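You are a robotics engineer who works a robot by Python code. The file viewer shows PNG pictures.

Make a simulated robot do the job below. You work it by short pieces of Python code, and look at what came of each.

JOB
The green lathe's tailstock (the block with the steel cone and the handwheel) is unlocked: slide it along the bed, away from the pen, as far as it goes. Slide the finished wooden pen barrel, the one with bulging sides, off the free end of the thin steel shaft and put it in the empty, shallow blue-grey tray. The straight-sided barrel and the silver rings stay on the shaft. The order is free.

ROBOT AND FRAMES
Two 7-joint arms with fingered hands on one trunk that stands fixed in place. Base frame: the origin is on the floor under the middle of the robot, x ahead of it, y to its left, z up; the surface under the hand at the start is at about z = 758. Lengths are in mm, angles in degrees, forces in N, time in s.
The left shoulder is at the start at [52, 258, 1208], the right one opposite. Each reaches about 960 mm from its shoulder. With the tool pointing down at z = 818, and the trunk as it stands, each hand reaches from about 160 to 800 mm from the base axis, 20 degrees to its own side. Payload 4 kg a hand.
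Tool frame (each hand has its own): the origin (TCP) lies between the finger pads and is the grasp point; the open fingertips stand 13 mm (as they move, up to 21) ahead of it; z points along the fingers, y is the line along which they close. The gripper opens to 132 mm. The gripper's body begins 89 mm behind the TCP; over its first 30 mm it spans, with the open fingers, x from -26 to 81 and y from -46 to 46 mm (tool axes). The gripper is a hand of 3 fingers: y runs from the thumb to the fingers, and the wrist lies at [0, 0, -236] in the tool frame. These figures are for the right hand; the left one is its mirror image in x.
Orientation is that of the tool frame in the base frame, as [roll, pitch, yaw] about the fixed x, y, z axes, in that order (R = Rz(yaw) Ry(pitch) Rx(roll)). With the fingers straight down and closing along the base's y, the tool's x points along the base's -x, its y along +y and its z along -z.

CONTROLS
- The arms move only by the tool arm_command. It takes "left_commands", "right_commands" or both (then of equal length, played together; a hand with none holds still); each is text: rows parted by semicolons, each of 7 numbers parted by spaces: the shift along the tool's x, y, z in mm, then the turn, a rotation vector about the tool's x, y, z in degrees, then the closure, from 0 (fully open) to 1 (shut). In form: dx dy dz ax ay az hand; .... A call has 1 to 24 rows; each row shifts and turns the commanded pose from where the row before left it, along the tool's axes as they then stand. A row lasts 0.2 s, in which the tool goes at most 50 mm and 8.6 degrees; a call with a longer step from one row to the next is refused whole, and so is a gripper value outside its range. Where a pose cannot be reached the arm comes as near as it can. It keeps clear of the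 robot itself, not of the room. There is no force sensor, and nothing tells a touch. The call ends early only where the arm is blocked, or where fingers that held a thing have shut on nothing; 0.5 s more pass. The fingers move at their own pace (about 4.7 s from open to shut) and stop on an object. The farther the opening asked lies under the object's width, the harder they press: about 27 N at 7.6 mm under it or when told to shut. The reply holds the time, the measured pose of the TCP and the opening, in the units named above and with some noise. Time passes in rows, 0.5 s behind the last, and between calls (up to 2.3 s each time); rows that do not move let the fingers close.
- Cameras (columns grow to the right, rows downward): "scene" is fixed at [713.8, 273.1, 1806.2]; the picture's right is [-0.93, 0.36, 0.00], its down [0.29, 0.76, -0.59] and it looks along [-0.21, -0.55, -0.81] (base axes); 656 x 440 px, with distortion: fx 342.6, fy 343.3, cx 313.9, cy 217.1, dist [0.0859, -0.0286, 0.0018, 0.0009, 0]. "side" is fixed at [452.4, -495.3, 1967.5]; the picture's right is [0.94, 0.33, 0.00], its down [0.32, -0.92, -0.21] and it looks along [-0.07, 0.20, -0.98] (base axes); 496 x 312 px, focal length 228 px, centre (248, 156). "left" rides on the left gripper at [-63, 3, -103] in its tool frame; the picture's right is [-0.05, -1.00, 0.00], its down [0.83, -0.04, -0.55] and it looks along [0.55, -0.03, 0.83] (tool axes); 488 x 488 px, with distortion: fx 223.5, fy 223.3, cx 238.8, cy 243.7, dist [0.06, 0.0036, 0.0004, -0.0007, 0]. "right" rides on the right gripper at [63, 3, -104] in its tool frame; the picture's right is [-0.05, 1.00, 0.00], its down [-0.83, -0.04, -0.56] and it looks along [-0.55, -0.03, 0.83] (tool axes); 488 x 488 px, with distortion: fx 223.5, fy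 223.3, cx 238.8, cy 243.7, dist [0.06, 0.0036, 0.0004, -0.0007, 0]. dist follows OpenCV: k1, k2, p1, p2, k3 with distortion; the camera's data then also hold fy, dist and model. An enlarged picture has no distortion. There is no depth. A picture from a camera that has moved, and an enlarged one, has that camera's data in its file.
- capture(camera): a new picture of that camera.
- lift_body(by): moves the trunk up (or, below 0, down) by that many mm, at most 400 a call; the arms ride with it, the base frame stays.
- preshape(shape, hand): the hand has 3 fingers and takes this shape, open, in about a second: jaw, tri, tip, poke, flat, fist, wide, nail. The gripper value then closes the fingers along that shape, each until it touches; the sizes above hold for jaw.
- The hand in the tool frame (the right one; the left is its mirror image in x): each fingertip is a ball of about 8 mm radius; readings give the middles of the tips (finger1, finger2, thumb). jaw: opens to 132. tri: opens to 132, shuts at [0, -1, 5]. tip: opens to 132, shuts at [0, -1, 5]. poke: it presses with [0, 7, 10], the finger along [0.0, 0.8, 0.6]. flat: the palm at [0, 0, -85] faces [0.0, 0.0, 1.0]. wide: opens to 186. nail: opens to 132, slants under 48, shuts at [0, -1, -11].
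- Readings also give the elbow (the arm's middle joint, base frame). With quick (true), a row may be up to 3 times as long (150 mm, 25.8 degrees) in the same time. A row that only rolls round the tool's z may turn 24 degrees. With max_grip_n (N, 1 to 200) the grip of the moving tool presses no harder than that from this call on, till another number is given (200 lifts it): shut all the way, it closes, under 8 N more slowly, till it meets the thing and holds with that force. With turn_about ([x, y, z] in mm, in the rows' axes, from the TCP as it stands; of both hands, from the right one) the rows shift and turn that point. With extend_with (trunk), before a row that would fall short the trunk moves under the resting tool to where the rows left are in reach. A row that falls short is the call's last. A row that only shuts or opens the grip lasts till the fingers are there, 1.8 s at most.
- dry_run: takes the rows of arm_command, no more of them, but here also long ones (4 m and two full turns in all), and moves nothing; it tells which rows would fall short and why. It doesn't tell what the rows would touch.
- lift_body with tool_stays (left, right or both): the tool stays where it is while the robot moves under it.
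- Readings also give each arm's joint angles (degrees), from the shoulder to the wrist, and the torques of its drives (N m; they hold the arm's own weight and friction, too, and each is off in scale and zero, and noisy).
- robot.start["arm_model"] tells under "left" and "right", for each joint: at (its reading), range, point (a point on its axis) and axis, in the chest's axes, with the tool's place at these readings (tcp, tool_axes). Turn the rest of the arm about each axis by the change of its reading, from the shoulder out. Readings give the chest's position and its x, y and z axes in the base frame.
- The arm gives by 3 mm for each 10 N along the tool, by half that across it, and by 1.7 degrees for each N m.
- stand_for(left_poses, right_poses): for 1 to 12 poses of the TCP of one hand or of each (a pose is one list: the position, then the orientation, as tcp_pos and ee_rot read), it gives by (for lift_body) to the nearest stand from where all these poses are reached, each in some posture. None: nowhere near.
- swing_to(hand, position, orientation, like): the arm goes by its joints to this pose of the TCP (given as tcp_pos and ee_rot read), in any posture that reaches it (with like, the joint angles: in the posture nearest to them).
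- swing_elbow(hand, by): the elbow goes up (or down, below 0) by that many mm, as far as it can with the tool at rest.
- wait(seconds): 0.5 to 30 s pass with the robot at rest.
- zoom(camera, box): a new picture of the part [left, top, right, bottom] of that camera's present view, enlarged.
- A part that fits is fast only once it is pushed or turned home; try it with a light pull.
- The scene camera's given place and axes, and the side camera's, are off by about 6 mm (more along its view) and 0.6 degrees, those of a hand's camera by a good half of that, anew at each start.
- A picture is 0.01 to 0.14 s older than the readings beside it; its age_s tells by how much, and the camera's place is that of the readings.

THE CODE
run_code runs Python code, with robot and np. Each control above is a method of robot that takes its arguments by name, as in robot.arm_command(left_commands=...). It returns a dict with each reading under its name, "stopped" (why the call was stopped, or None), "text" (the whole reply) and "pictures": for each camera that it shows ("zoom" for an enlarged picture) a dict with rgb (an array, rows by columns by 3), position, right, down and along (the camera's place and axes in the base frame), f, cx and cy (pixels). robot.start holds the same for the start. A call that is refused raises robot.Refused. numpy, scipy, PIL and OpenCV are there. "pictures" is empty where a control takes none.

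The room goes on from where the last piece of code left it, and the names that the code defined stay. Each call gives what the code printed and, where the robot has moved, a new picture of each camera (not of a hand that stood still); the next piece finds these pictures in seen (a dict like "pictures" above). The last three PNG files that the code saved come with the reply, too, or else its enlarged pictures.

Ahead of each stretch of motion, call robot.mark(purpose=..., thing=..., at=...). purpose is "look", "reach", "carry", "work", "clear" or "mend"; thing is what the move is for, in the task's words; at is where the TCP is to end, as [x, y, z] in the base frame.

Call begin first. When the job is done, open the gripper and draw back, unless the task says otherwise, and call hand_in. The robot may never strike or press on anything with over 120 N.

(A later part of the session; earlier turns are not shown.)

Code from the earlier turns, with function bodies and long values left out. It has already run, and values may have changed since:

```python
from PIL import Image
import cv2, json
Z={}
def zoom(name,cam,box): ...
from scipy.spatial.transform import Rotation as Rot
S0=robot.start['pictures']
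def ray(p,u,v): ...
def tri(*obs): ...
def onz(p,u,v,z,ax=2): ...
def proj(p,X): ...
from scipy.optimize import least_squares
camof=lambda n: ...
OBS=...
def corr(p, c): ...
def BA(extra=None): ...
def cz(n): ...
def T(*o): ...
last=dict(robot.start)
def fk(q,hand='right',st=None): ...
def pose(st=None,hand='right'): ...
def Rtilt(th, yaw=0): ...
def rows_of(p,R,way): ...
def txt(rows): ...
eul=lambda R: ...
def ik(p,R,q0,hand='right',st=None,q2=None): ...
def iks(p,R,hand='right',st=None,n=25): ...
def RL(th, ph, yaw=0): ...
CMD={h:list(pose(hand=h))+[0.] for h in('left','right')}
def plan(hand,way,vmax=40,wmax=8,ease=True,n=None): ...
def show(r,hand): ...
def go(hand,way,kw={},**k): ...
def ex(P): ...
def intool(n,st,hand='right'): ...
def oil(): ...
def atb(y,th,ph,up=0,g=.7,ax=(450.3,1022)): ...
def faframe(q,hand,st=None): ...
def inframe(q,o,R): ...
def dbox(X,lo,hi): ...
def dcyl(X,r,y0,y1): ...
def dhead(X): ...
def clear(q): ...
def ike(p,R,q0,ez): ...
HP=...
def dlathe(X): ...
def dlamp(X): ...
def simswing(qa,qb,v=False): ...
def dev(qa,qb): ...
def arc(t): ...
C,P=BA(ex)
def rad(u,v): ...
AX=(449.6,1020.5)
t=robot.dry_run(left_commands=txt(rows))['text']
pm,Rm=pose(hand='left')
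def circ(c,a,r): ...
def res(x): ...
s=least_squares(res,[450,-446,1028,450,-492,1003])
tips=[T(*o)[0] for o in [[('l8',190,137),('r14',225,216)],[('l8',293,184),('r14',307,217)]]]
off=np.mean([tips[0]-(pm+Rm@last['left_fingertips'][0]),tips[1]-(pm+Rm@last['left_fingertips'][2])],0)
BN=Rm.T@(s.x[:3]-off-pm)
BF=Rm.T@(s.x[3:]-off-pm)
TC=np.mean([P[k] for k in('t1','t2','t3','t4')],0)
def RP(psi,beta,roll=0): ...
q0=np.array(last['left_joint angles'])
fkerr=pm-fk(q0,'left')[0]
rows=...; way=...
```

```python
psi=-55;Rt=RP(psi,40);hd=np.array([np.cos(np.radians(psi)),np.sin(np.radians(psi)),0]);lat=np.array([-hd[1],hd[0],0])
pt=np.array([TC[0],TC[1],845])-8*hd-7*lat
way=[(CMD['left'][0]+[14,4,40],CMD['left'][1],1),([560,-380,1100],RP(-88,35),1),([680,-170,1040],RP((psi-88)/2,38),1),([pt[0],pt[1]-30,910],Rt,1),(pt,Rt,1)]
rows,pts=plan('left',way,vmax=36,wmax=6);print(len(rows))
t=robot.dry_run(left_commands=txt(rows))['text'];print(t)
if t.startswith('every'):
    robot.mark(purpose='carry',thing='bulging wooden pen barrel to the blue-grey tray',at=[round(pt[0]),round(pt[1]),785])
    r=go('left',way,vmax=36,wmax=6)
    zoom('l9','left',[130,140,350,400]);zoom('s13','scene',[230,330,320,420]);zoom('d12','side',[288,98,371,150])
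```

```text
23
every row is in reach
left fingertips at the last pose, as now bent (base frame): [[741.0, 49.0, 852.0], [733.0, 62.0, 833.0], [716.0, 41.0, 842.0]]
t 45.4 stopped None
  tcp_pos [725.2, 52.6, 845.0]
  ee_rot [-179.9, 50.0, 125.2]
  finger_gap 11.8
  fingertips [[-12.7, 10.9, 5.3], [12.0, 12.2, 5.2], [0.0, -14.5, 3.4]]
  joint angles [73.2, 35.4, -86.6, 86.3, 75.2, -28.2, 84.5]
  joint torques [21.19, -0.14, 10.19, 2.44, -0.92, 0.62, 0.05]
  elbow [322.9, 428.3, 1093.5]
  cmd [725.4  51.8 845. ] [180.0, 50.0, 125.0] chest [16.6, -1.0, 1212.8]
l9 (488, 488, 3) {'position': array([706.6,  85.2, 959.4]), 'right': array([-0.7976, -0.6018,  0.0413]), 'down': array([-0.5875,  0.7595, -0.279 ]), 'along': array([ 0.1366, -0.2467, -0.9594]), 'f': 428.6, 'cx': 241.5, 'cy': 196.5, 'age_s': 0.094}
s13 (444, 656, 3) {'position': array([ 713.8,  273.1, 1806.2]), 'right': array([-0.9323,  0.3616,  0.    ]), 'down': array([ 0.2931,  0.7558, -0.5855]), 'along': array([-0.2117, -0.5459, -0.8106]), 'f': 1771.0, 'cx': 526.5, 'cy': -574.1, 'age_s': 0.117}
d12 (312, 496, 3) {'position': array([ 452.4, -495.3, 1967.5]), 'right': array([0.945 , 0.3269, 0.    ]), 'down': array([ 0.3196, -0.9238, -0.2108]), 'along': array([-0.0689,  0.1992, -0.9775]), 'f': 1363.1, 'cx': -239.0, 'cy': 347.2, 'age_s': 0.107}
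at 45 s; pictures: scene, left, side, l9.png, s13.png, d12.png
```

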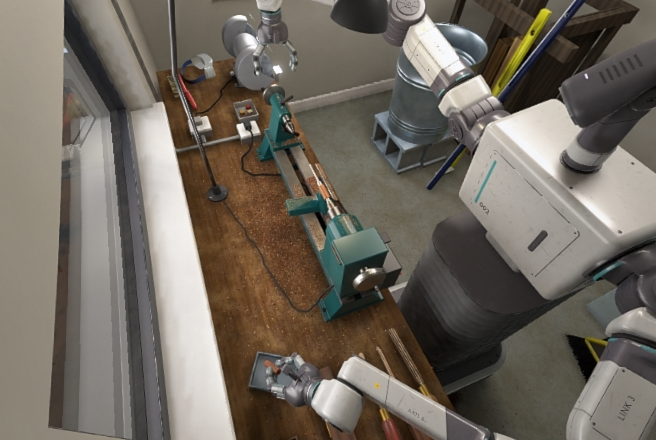

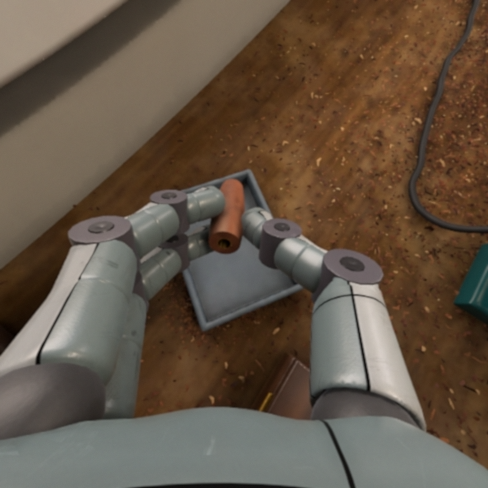

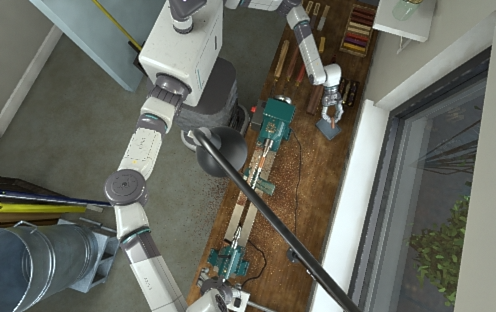

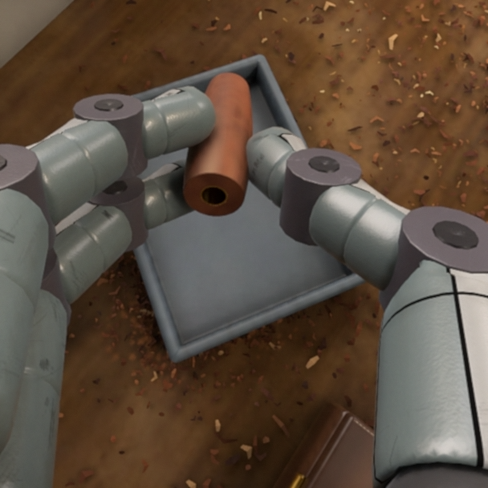

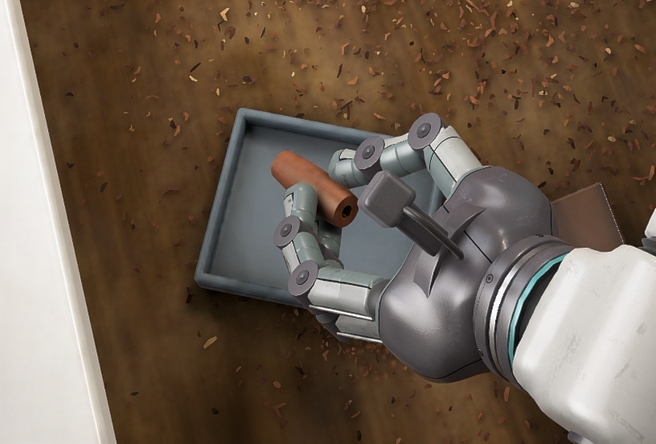

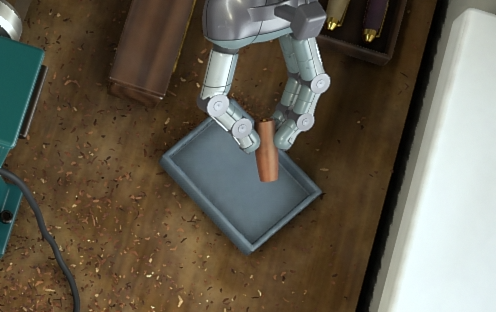

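```python
pm,Rm=pose(hand='left')
OBS['t1']=[('s2',243,111),('d12',248,251),('l9',260,59)]
OBS['t2']=[('s2',446,150),('d12',165,157)]
OBS['t3']=[('s2',414,324),('l9',176,357)]
OBS['t4']=[('s2',198,281),('d12',321,193)]
OBS['bn']=[('l9',214,195),('s13',346,211),('d12',265,122)]
OBS['bf']=[('s13',282,165),('d12',269,179)]
OBS['k1']=[('l9',110,105),('s13',286,231),('d12',306,122)]
OBS['k2']=[('l9',324,164),('s13',369,152),('d12',241,127)]
OBS['k3']=[('l9',455,234),('s13',424,130),('d12',217,106)]
import io,contextlib
b=io.StringIO()
with contextlib.redirect_stdout(b): C,P=BA(ex)
print('\n'.join(l for l in b.getvalue().split('\n') if l.split(' ')[0] in('left','right','scene','side','t1','t2','t3','t4','bn','bf','k1','k2','k3','ring')))
for k in('bn','bf','k1','k2','k3'):print(k,(Rm.T@(P[k]-pm)).round(1))
print('table',T(('l9',392,42),('s13',353,45)))
zoom('l10','left',[200,150,290,240]);zoom('l11','left',[175,245,275,345])
```

```text
right [-3.75  0.27 -0.05  0.2   0.03 -0.09]
left [ 2.21  2.66 -4.21 -0.36  0.13  0.38]
scene [-1.22  1.3   4.29 -0.56  0.23 -0.3 ]
side [-2.56  1.74 -5.37 -0.11  0.15 -0.03]
ring [ 451.3 -346.6 1022. ] [0.6 0.6 0.9] [[-2.8, 3.0], [0.9, 2.7], [-3.4, -0.9], [1.0, 0.4], [2.2, -0.6]]
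t1 [763.1 -24.4 774.5] [0.9 1.  1.9] [[-0.5, 0.1], [2.5, -0.4], [1.6, 0.6]]
t2 [664.4  36.  774.9] [1. 1. 2.] [[-0.2, 0.6], [-1.0, 0.6]]
t3 [708.9 110.8 774.4] [0.8 0.8 2.1] [[-0.4, -0.5], [-0.2, 0.5]]
t4 [809.1  50.6 774.6] [1.1 1.  2.1] [[-0.8, 0.0], [-1.4, -0.7]]
bn [724.3  62.7 850.7] [0.8 0.8 2.5] [[-0.2, -0.4], [0.1, 0.3], [-1.2, -0.4]]
bf [748.7  24.  826.4] [1.  1.  2.7] [[0.3, 0.0], [0.4, 0.3]]
k1 [754.   64.2 869.3] [1.  0.7 1.8] [[-0.7, 0.4], [0.1, -1.3], [-0.4, 0.6]]
k2 [704.8  43.6 865.7] [0.7 0.9 2.1] [[0.2, 0.3], [0.3, -0.1], [1.5, 0.8]]
k3 [676.1  47.5 882.4] [0.7 0.8 1.8] [[-0.1, 0.0], [0.6, -0.5], [0.8, 0.2]]
bn [  1.3   5.1 -10.4]
bf [-9.5  2.8 40.2]
k1 [-23.1  30.2 -10.2]
k2 [-13.  -21.9 -16.6]
k3 [-13.1 -43.2 -42.4]
table (array([703.4, -13.6, 847.7]), [7.6, 7.6])
l10 (488, 488, 3) {'position': array([706.6,  85.2, 959.4]), 'right': array([-0.7976, -0.6018,  0.0413]), 'down': array([-0.5875,  0.7595, -0.279 ]), 'along': array([ 0.1366, -0.2467, -0.9594]), 'f': 1214.9, 'cx': 210.3, 'cy': 506.4, 'age_s': 0.094}
l11 (488, 488, 3) {'position': array([706.6,  85.2, 959.4]), 'right': array([-0.7976, -0.6018,  0.0413]), 'down': array([-0.5875,  0.7595, -0.279 ]), 'along': array([ 0.1366, -0.2467, -0.9594]), 'f': 1095.3, 'cx': 310.8, 'cy': -4.7, 'age_s': 0.094}
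at 45 s; pictures: l10.png, l11.png
```

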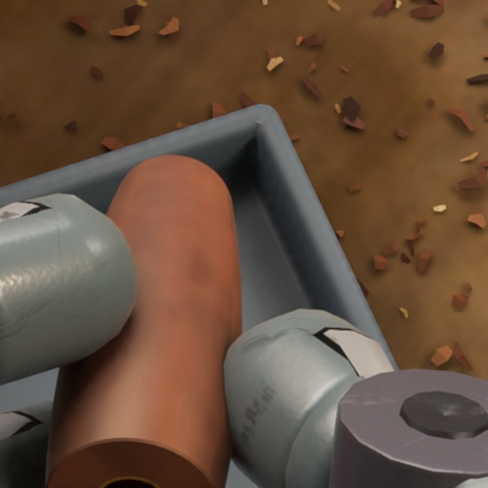

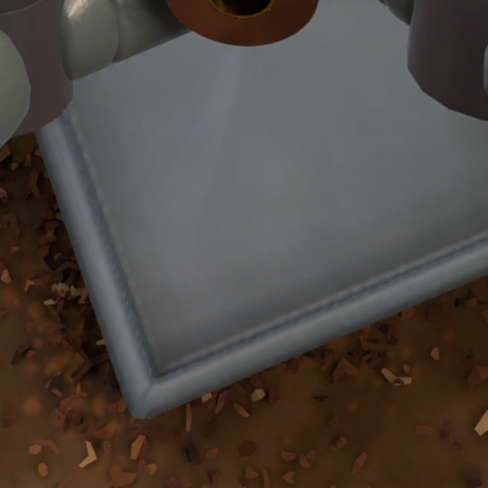

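```python
TC=np.mean([P[k] for k in('t1','t2','t3','t4')],0)
e1=(P['t1']-P['t2']+P['t4']-P['t3']);e1[2]=0;L1=np.linalg.norm(e1)/4;e1/=np.linalg.norm(e1);e2=np.array([-e1[1],e1[0],0]);L2=(P['t3']-P['t2']+P['t4']-P['t1'])@e2/4
print(TC,e1,L1,L2)
ic=P['t1']-2.3*e1+2.3*e2
for z in (757,759,761,763,765):print(z,proj(cz('l10'),[ic[0],ic[1],z]).round(),proj(cz('s2'),[ic[0],ic[1],z]).round())
def patch(n,cx,cy,z,h):
    g=np.mgrid[-h:h:.5,-h:h:.5];X=np.stack([g[0]+cx,g[1]+cy,np.full(g[0].shape,z)],-1)
    uv=proj(cz(n),X.reshape(-1,3)).reshape(*g[0].shape,2).astype(np.float32)
    return cv2.remap(cv2.cvtColor(Z[n]['rgb'],cv2.COLOR_RGB2GRAY),uv[...,0],uv[...,1],cv2.INTER_LINEAR)
for z in (752,755,758,761):
    m=cv2.matchTemplate(patch('s2',705,-35,z,26),patch('l9',705,-35,z,18),cv2.TM_CCOEFF_NORMED);print(z,m.max().round(2),(np.array(np.unravel_index(m.argmax(),m.shape))-16)/2)
# hand surface points (tool frame)
def handpts(op=0):
    o=[];t=np.linspace(0,2*np.pi,16,endpoint=False)
    sph=Rot.random(80,random_state=0).apply([0,0,1])
    for x0,ch in [(12,[(12+op,5),(29.5+op*.7,-11),(43+op*.4,-41),(30,-90)]),(0,[(-14.5-op,3.5),(-24-op*.7,-16),(-45-op*.4,-42),(-30,-90)])]:
        for (y,z),r_ in zip(ch[1:3],(9.5,11)):
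            for x in np.linspace(-10,10,5): o+=list(np.stack([np.full(16,x0+x),y+r_*np.cos(t),z+r_*np.sin(t)],1))
        for a,b in zip(ch[:-1],ch[1:]):
            for s in np.linspace(0,1,8): o+=list(np.array([x0,a[0]+(b[0]-a[0])*s,a[1]+(b[1]-a[1])*s])+8.5*sph)
    return np.array(o)
def dtray(X):
    a=(X-TC)@e1;b=(X-TC)@e2;Y=np.stack([abs(a),abs(b),X[:,2]],1)
    return np.minimum(dbox(Y,[L1-2.5,-9,700],[L1+2.5,L2+2.5,775]),dbox(Y,[-9,L2-2.5,700],[L1+2.5,L2+2.5,775])).min(),X[:,2].min()-761
ba=(BF-BN)/np.linalg.norm(BF-BN);BP=np.vstack([circ(BN+(BF-BN)*s,ba,r_) for s,r_ in[(0,8.1),(.25,9.2),(.5,9.4),(.75,8.7),(1,7.1)]])
H=np.vstack([handpts(0),handpts(5)])
for beta in (32,36,40):
  for roll in (0,8,-8):
    Rt=RP(-55,beta,roll);zt=761-(BP@Rt.T)[:,2].min();best=None
    for a in range(-14,18,3):
        for l in range(-24,6,3):
            p_=np.array([TC[0],TC[1],zt])+a*hd+l*lat
            d=dtray(p_+H@Rt.T);db=dtray(p_+BP@Rt.T)[0];sc=min(d[0],db-3)
            if best is None or sc>best[0]:best=(sc,a,l,d[0],d[1],db)
    print(beta,roll,round(zt,1),np.round(best,1),'centre above rest',round(zt+(Rt@(BN+BF)/2)[2]-770.4,1))
```

```text
[736.36755297  43.2210188  774.6041171 ] [ 0.85526132 -0.51819695  0.        ] 58.17000425763492 43.752709727972814
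757 [[253. 185.]] [[249. 124.]]
759 [[254. 180.]] [[249. 123.]]
761 [[254. 174.]] [[248. 122.]]
763 [[255. 168.]] [[248. 121.]]
765 [[256. 162.]] [[247. 120.]]
752 0.91 [0.  1.5]
755 0.94 [0.5 1. ]
758 0.95 [0.5 0. ]
761 0.96 [ 0.5 -1. ]
32 0 783.5 [  4.5   1.  -12.    4.5   1.2   9.5] centre above rest 6.5
32 8 783.4 [  4.2   1.  -12.    4.2   2.6   8.6] centre above rest 6.6
32 -8 783.8 [  0.9  10.  -15.    1.   -0.4   3.9] centre above rest 6.5
36 0 786.0 [  5.1 -11.  -18.    5.1   3.8   9.3] centre above rest 8.1
36 8 785.8 [  5.8   1.  -12.    5.8   5.1   9.1] centre above rest 8.1
36 -8 786.2 [  6.   -2.  -15.    6.    2.3   9.2] centre above rest 8.1
40 0 788.3 [ 6.5 10.  -9.   6.5  6.4  9.6] centre above rest 9.5
40 8 788.1 [  7.3  -8.  -15.    7.3   7.6  10.5] centre above rest 9.6
40 -8 788.5 [  7.1   4.  -12.    7.3   4.9  10.1] centre above rest 9.5
at 45 s; pictures: none, as the robot has not moved
```

```python
Rt=RP(-55,33,5);pt=np.array([TC[0],TC[1],783])+1*hd-12.5*lat
print(dtray(pt+H@Rt.T),dtray(pt+BP@Rt.T))
way=[(pt+[0,0,28],Rt,1),(pt,Rt,1)]
rows,pts=plan('left',way,vmax=11,wmax=3);q=np.array(last['left_joint angles']);fkerr=pose(hand='left')[0]-fk(q,'left')[0]
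for a in pts: q,e=ik(np.array(a[0])-fkerr,a[1],q,'left')
print(q.round(),fk(q,'left')[2][[3,5]].round(),clear(q),((pt+HP[:,:3]@Rt.T)[:,2]-HP[:,3]).round())
robot.mark(purpose='carry',thing='bulging wooden pen barrel to the blue-grey tray',at=pt.round(1).tolist())
if clear(q)[2][2]>860:
    r=go('left',way,vmax=11,wmax=3)
    zoom('l12','left',[110,110,380,400]);zoom('s14','scene',[230,330,320,420]);zoom('d13','side',[288,98,371,150])
```

```text
(np.float64(4.245828339965923), np.float64(1.6598359088377492)) (np.float64(8.596381049871155), np.float64(-1.0490892851986473))
[ 67.  31. -88.  78.  81. -16.  69.] [[ 320.  407. 1056.]
 [ 611.  199.  915.]] (np.float64(157.9), np.float64(151.9), array([568., 154., 927.])) [763. 783. 770. 769. 793. 775. 786. 810. 790. 814. 810. 836. 852. 870.
 802. 814.]
t 48.1 stopped None
  tcp_pos [727.2, 34.6, 783.3]
  ee_rot [172.0, 56.7, 115.5]
  finger_gap 11.8
  fingertips [[-12.0, 10.6, 4.2], [11.9, 12.5, 5.3], [0.0, -14.5, 3.4]]
  joint angles [67.6, 30.9, -88.4, 78.2, 81.0, -15.2, 69.0]
  joint torques [19.71, -1.11, 8.66, 2.24, -0.74, 0.47, 0.01]
  elbow [320.8, 405.5, 1056.4]
  cmd [726.7  35.2 783. ] [172.36, 56.67, 115.87] chest [16.3, -1.0, 1212.6]
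l12 (488, 488, 3) {'position': array([695.2,  75.4, 891.4]), 'right': array([-0.8298, -0.557 , -0.0341]), 'down': array([-0.5008,  0.7704, -0.3944]), 'along': array([ 0.2459, -0.3101, -0.9183]), 'f': 385.2, 'cx': 233.5, 'cy': 226.0, 'age_s': 0.093}
s14 (444, 656, 3) {'position': array([ 713.8,  273.1, 1806.2]), 'right': array([-0.9323,  0.3616,  0.    ]), 'down': array([ 0.2931,  0.7558, -0.5855]), 'along': array([-0.2117, -0.5459, -0.8106]), 'f': 1771.0, 'cx': 526.5, 'cy': -574.1, 'age_s': 0.117}
d13 (312, 496, 3) {'position': array([ 452.4, -495.3, 1967.5]), 'right': array([0.945 , 0.3269, 0.    ]), 'down': array([ 0.3196, -0.9238, -0.2108]), 'along': array([-0.0689,  0.1992, -0.9775]), 'f': 1363.1, 'cx': -239.0, 'cy': 347.2, 'age_s': 0.106}
at 48 s; pictures: scene, left, side, l12.png, s14.png, d13.png
```

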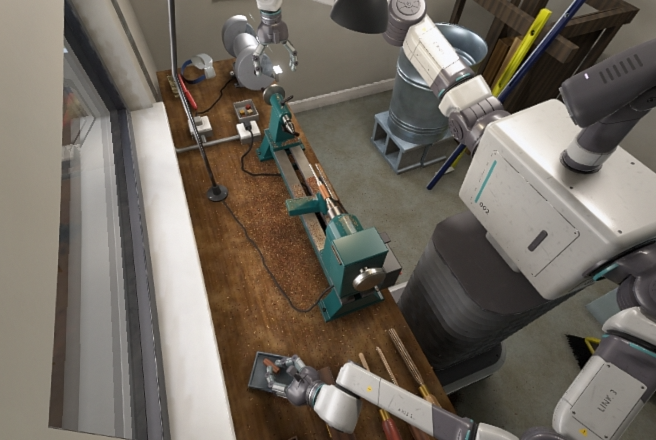

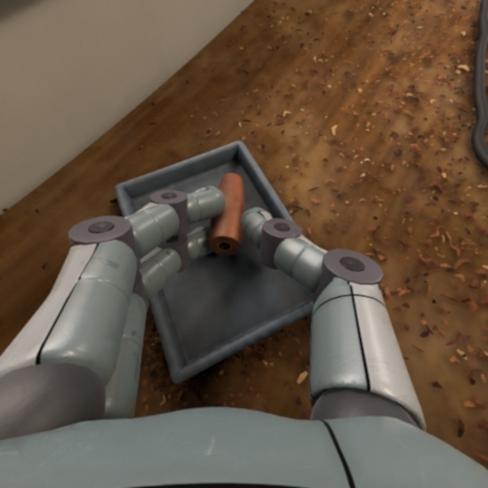

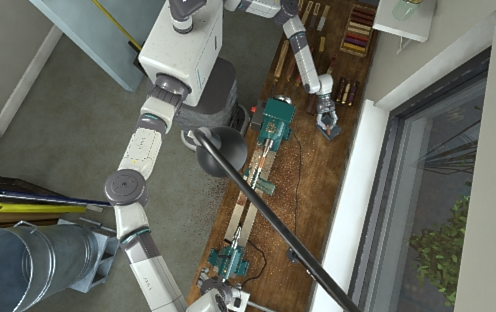

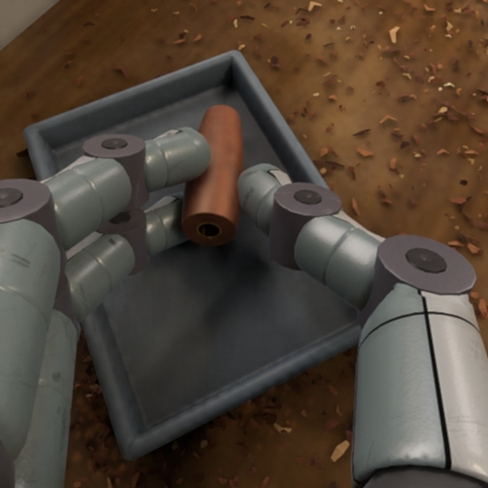

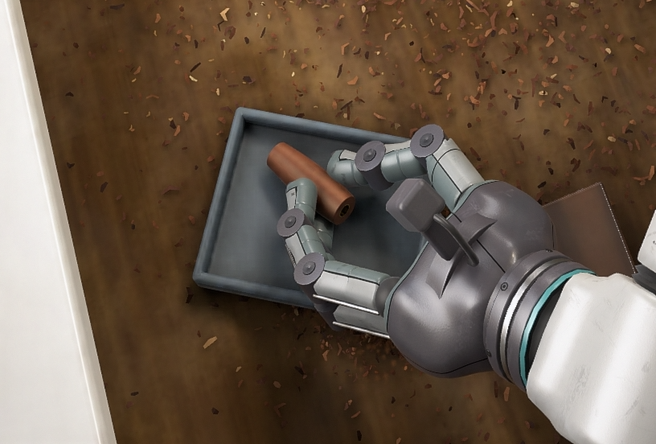

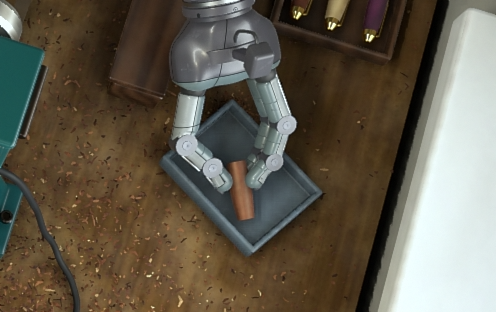

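```python
end=pt+[0,0,150]-45*hd
robot.mark(purpose='clear',thing='bulging wooden pen barrel',at=end.round(1).tolist())
r=robot.arm_command(left_commands='0 0 0 0 0 0 0.87; 0 0 0 0 0 0 0.835; 0 0 0 0 0 0 0.8');last.update(r);CMD['left'][2]=.8;show(r,'left')
zoom('l13','left',[110,110,380,400])
if r['left_finger_gap']>22:
    r=go('left',[(pt+[0,0,35],Rt,.79),(end,RP(-58,42,0),.55)],vmax=22,wmax=4)
zoom('s15','scene',[230,330,320,420]);zoom('r15','right',[195,290,305,420])
```

```text
t 49.8 stopped None
  tcp_pos [726.9, 34.5, 782.9]
  ee_rot [172.0, 56.5, 115.5]
  finger_gap 26.2
  fingertips [[-12.1, 20.3, 4.6], [11.5, 21.9, 6.4], [0.1, -22.7, 4.0]]
  joint angles [67.6, 31.0, -88.5, 78.2, 80.8, -15.2, 69.2]
  joint torques [20.15, -0.31, 9.27, 2.93, -0.75, 0.68, 0.0]
  elbow [320.8, 405.5, 1056.4]
  cmd [726.7  35.2 783. ] [172.36, 56.67, 115.87] chest [16.6, -1.1, 1212.6]
l13 (488, 488, 3) {'position': array([695. ,  75.2, 891. ]), 'right': array([-0.8301, -0.5566, -0.0339]), 'down': array([-0.5009,  0.7711, -0.393 ]), 'along': array([ 0.2448, -0.3093, -0.9189]), 'f': 385.2, 'cx': 233.5, 'cy': 226.0, 'age_s': 0.093}
t 52.3 stopped None
  tcp_pos [701.9, 70.8, 932.9]
  ee_rot [179.8, 48.0, 121.9]
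  finger_gap 58.3
  fingertips [[-11.4, 37.7, 5.8], [12.3, 37.8, 5.7], [0.2, -39.5, 4.0]]
  joint angles [81.2, 43.1, -85.3, 97.7, 81.5, -37.3, 84.3]
  joint torques [20.2, -0.79, 10.94, 1.3, -0.71, 0.52, -0.06]
  elbow [312.7, 467.8, 1136.7]
  cmd [700.9  72.1 933. ] [180.0, 48.0, 122.0] chest [17.1, -1.9, 1213.2]
s15 (444, 656, 3) {'position': array([ 713.8,  273.1, 1806.2]), 'right': array([-0.9323,  0.3616,  0.    ]), 'down': array([ 0.2931,  0.7558, -0.5855]), 'along': array([-0.2117, -0.5459, -0.8106]), 'f': 1771.0, 'cx': 526.5, 'cy': -574.1, 'age_s': 0.115}
r15 (488, 488, 3) {'position': array([ 444. , -819.4, 1254.7]), 'right': array([-0.9986,  0.0525, -0.0024]), 'down': array([0.0426, 0.8334, 0.551 ]), 'along': array([ 0.0309,  0.5501, -0.8345]), 'f': 878.0, 'cx': 200.3, 'cy': -180.7, 'age_s': 0.106}
at 52 s; pictures: scene, left, side, l13.png, s15.png, r15.png
```

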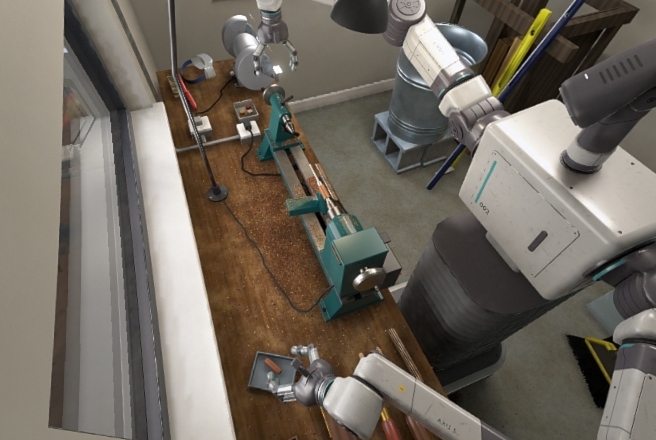

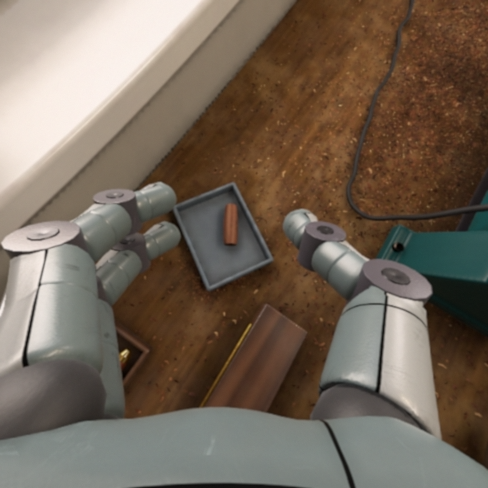

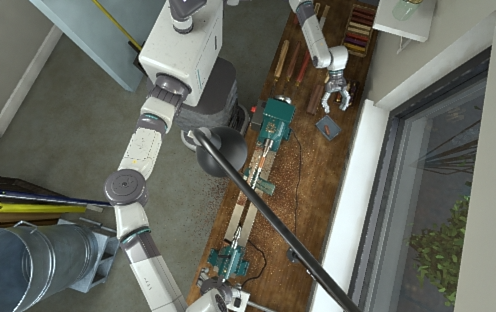

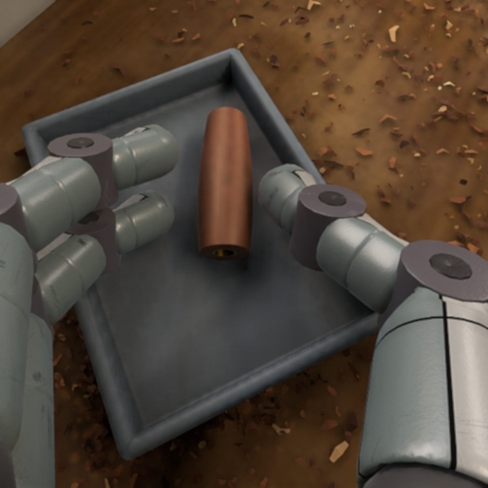

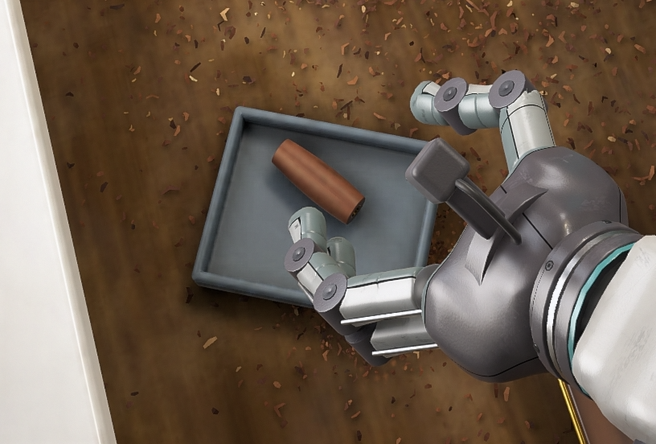

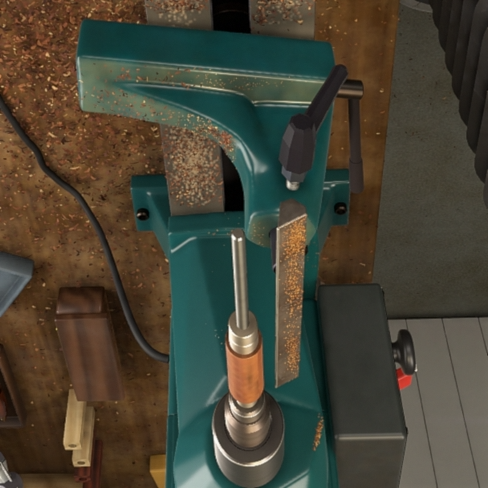

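```python
zoom('d14','side',[190,222,283,292]);zoom('d15','side',[213,150,296,202])
g=lambda n:cv2.cvtColor(Z[n]['rgb'],cv2.COLOR_RGB2GRAY)
m=cv2.matchTemplate(g('d14')[10:180,160:300],g('d9')[20:170,170:290],cv2.TM_CCOEFF_NORMED);print('tailstock shift px since the stop',np.array(np.unravel_index(m.argmax(),m.shape))-10,m.max())
Image.fromarray(np.hstack([S0['scene']['rgb'],robot.capture(camera='scene')['pictures']['scene']['rgb']])).save('cmp.png')
```

```text
d14 (312, 496, 3) {'position': array([ 452.4, -495.3, 1967.5]), 'right': array([0.945 , 0.3269, 0.    ]), 'down': array([ 0.3196, -0.9238, -0.2108]), 'along': array([-0.0689,  0.1992, -0.9775]), 'f': 1016.7, 'cx': 299.3, 'cy': -294.2, 'age_s': 0.105}
d15 (312, 496, 3) {'position': array([ 452.4, -495.3, 1967.5]), 'right': array([0.945 , 0.3269, 0.    ]), 'down': array([ 0.3196, -0.9238, -0.2108]), 'along': array([-0.0689,  0.1992, -0.9775]), 'f': 1363.1, 'cx': 209.2, 'cy': 36.5, 'age_s': 0.105}
tailstock shift px since the stop [0 0] 0.9958873
at 52 s; pictures: d14.png, d15.png, cmp.png
```

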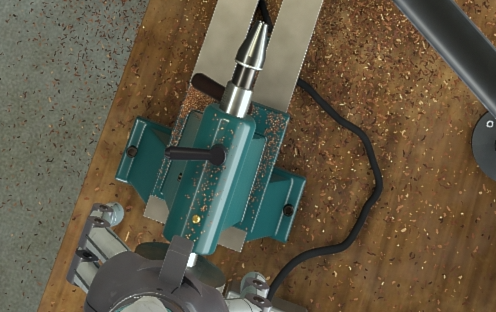

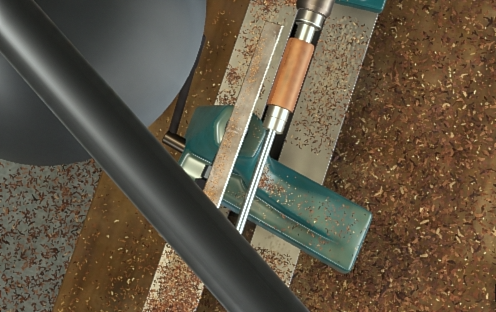

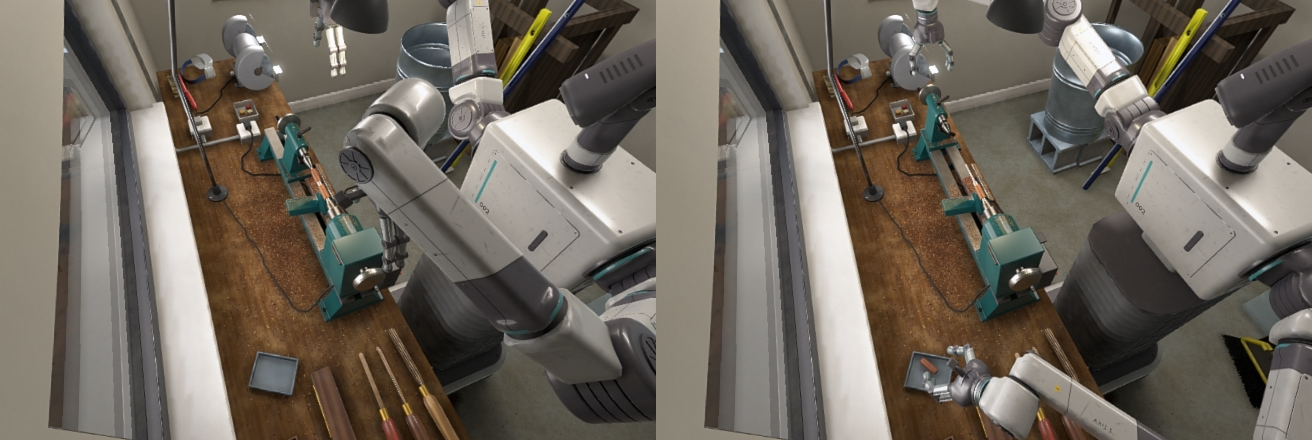

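Request:
hand_in()

```text
Handed in.
```

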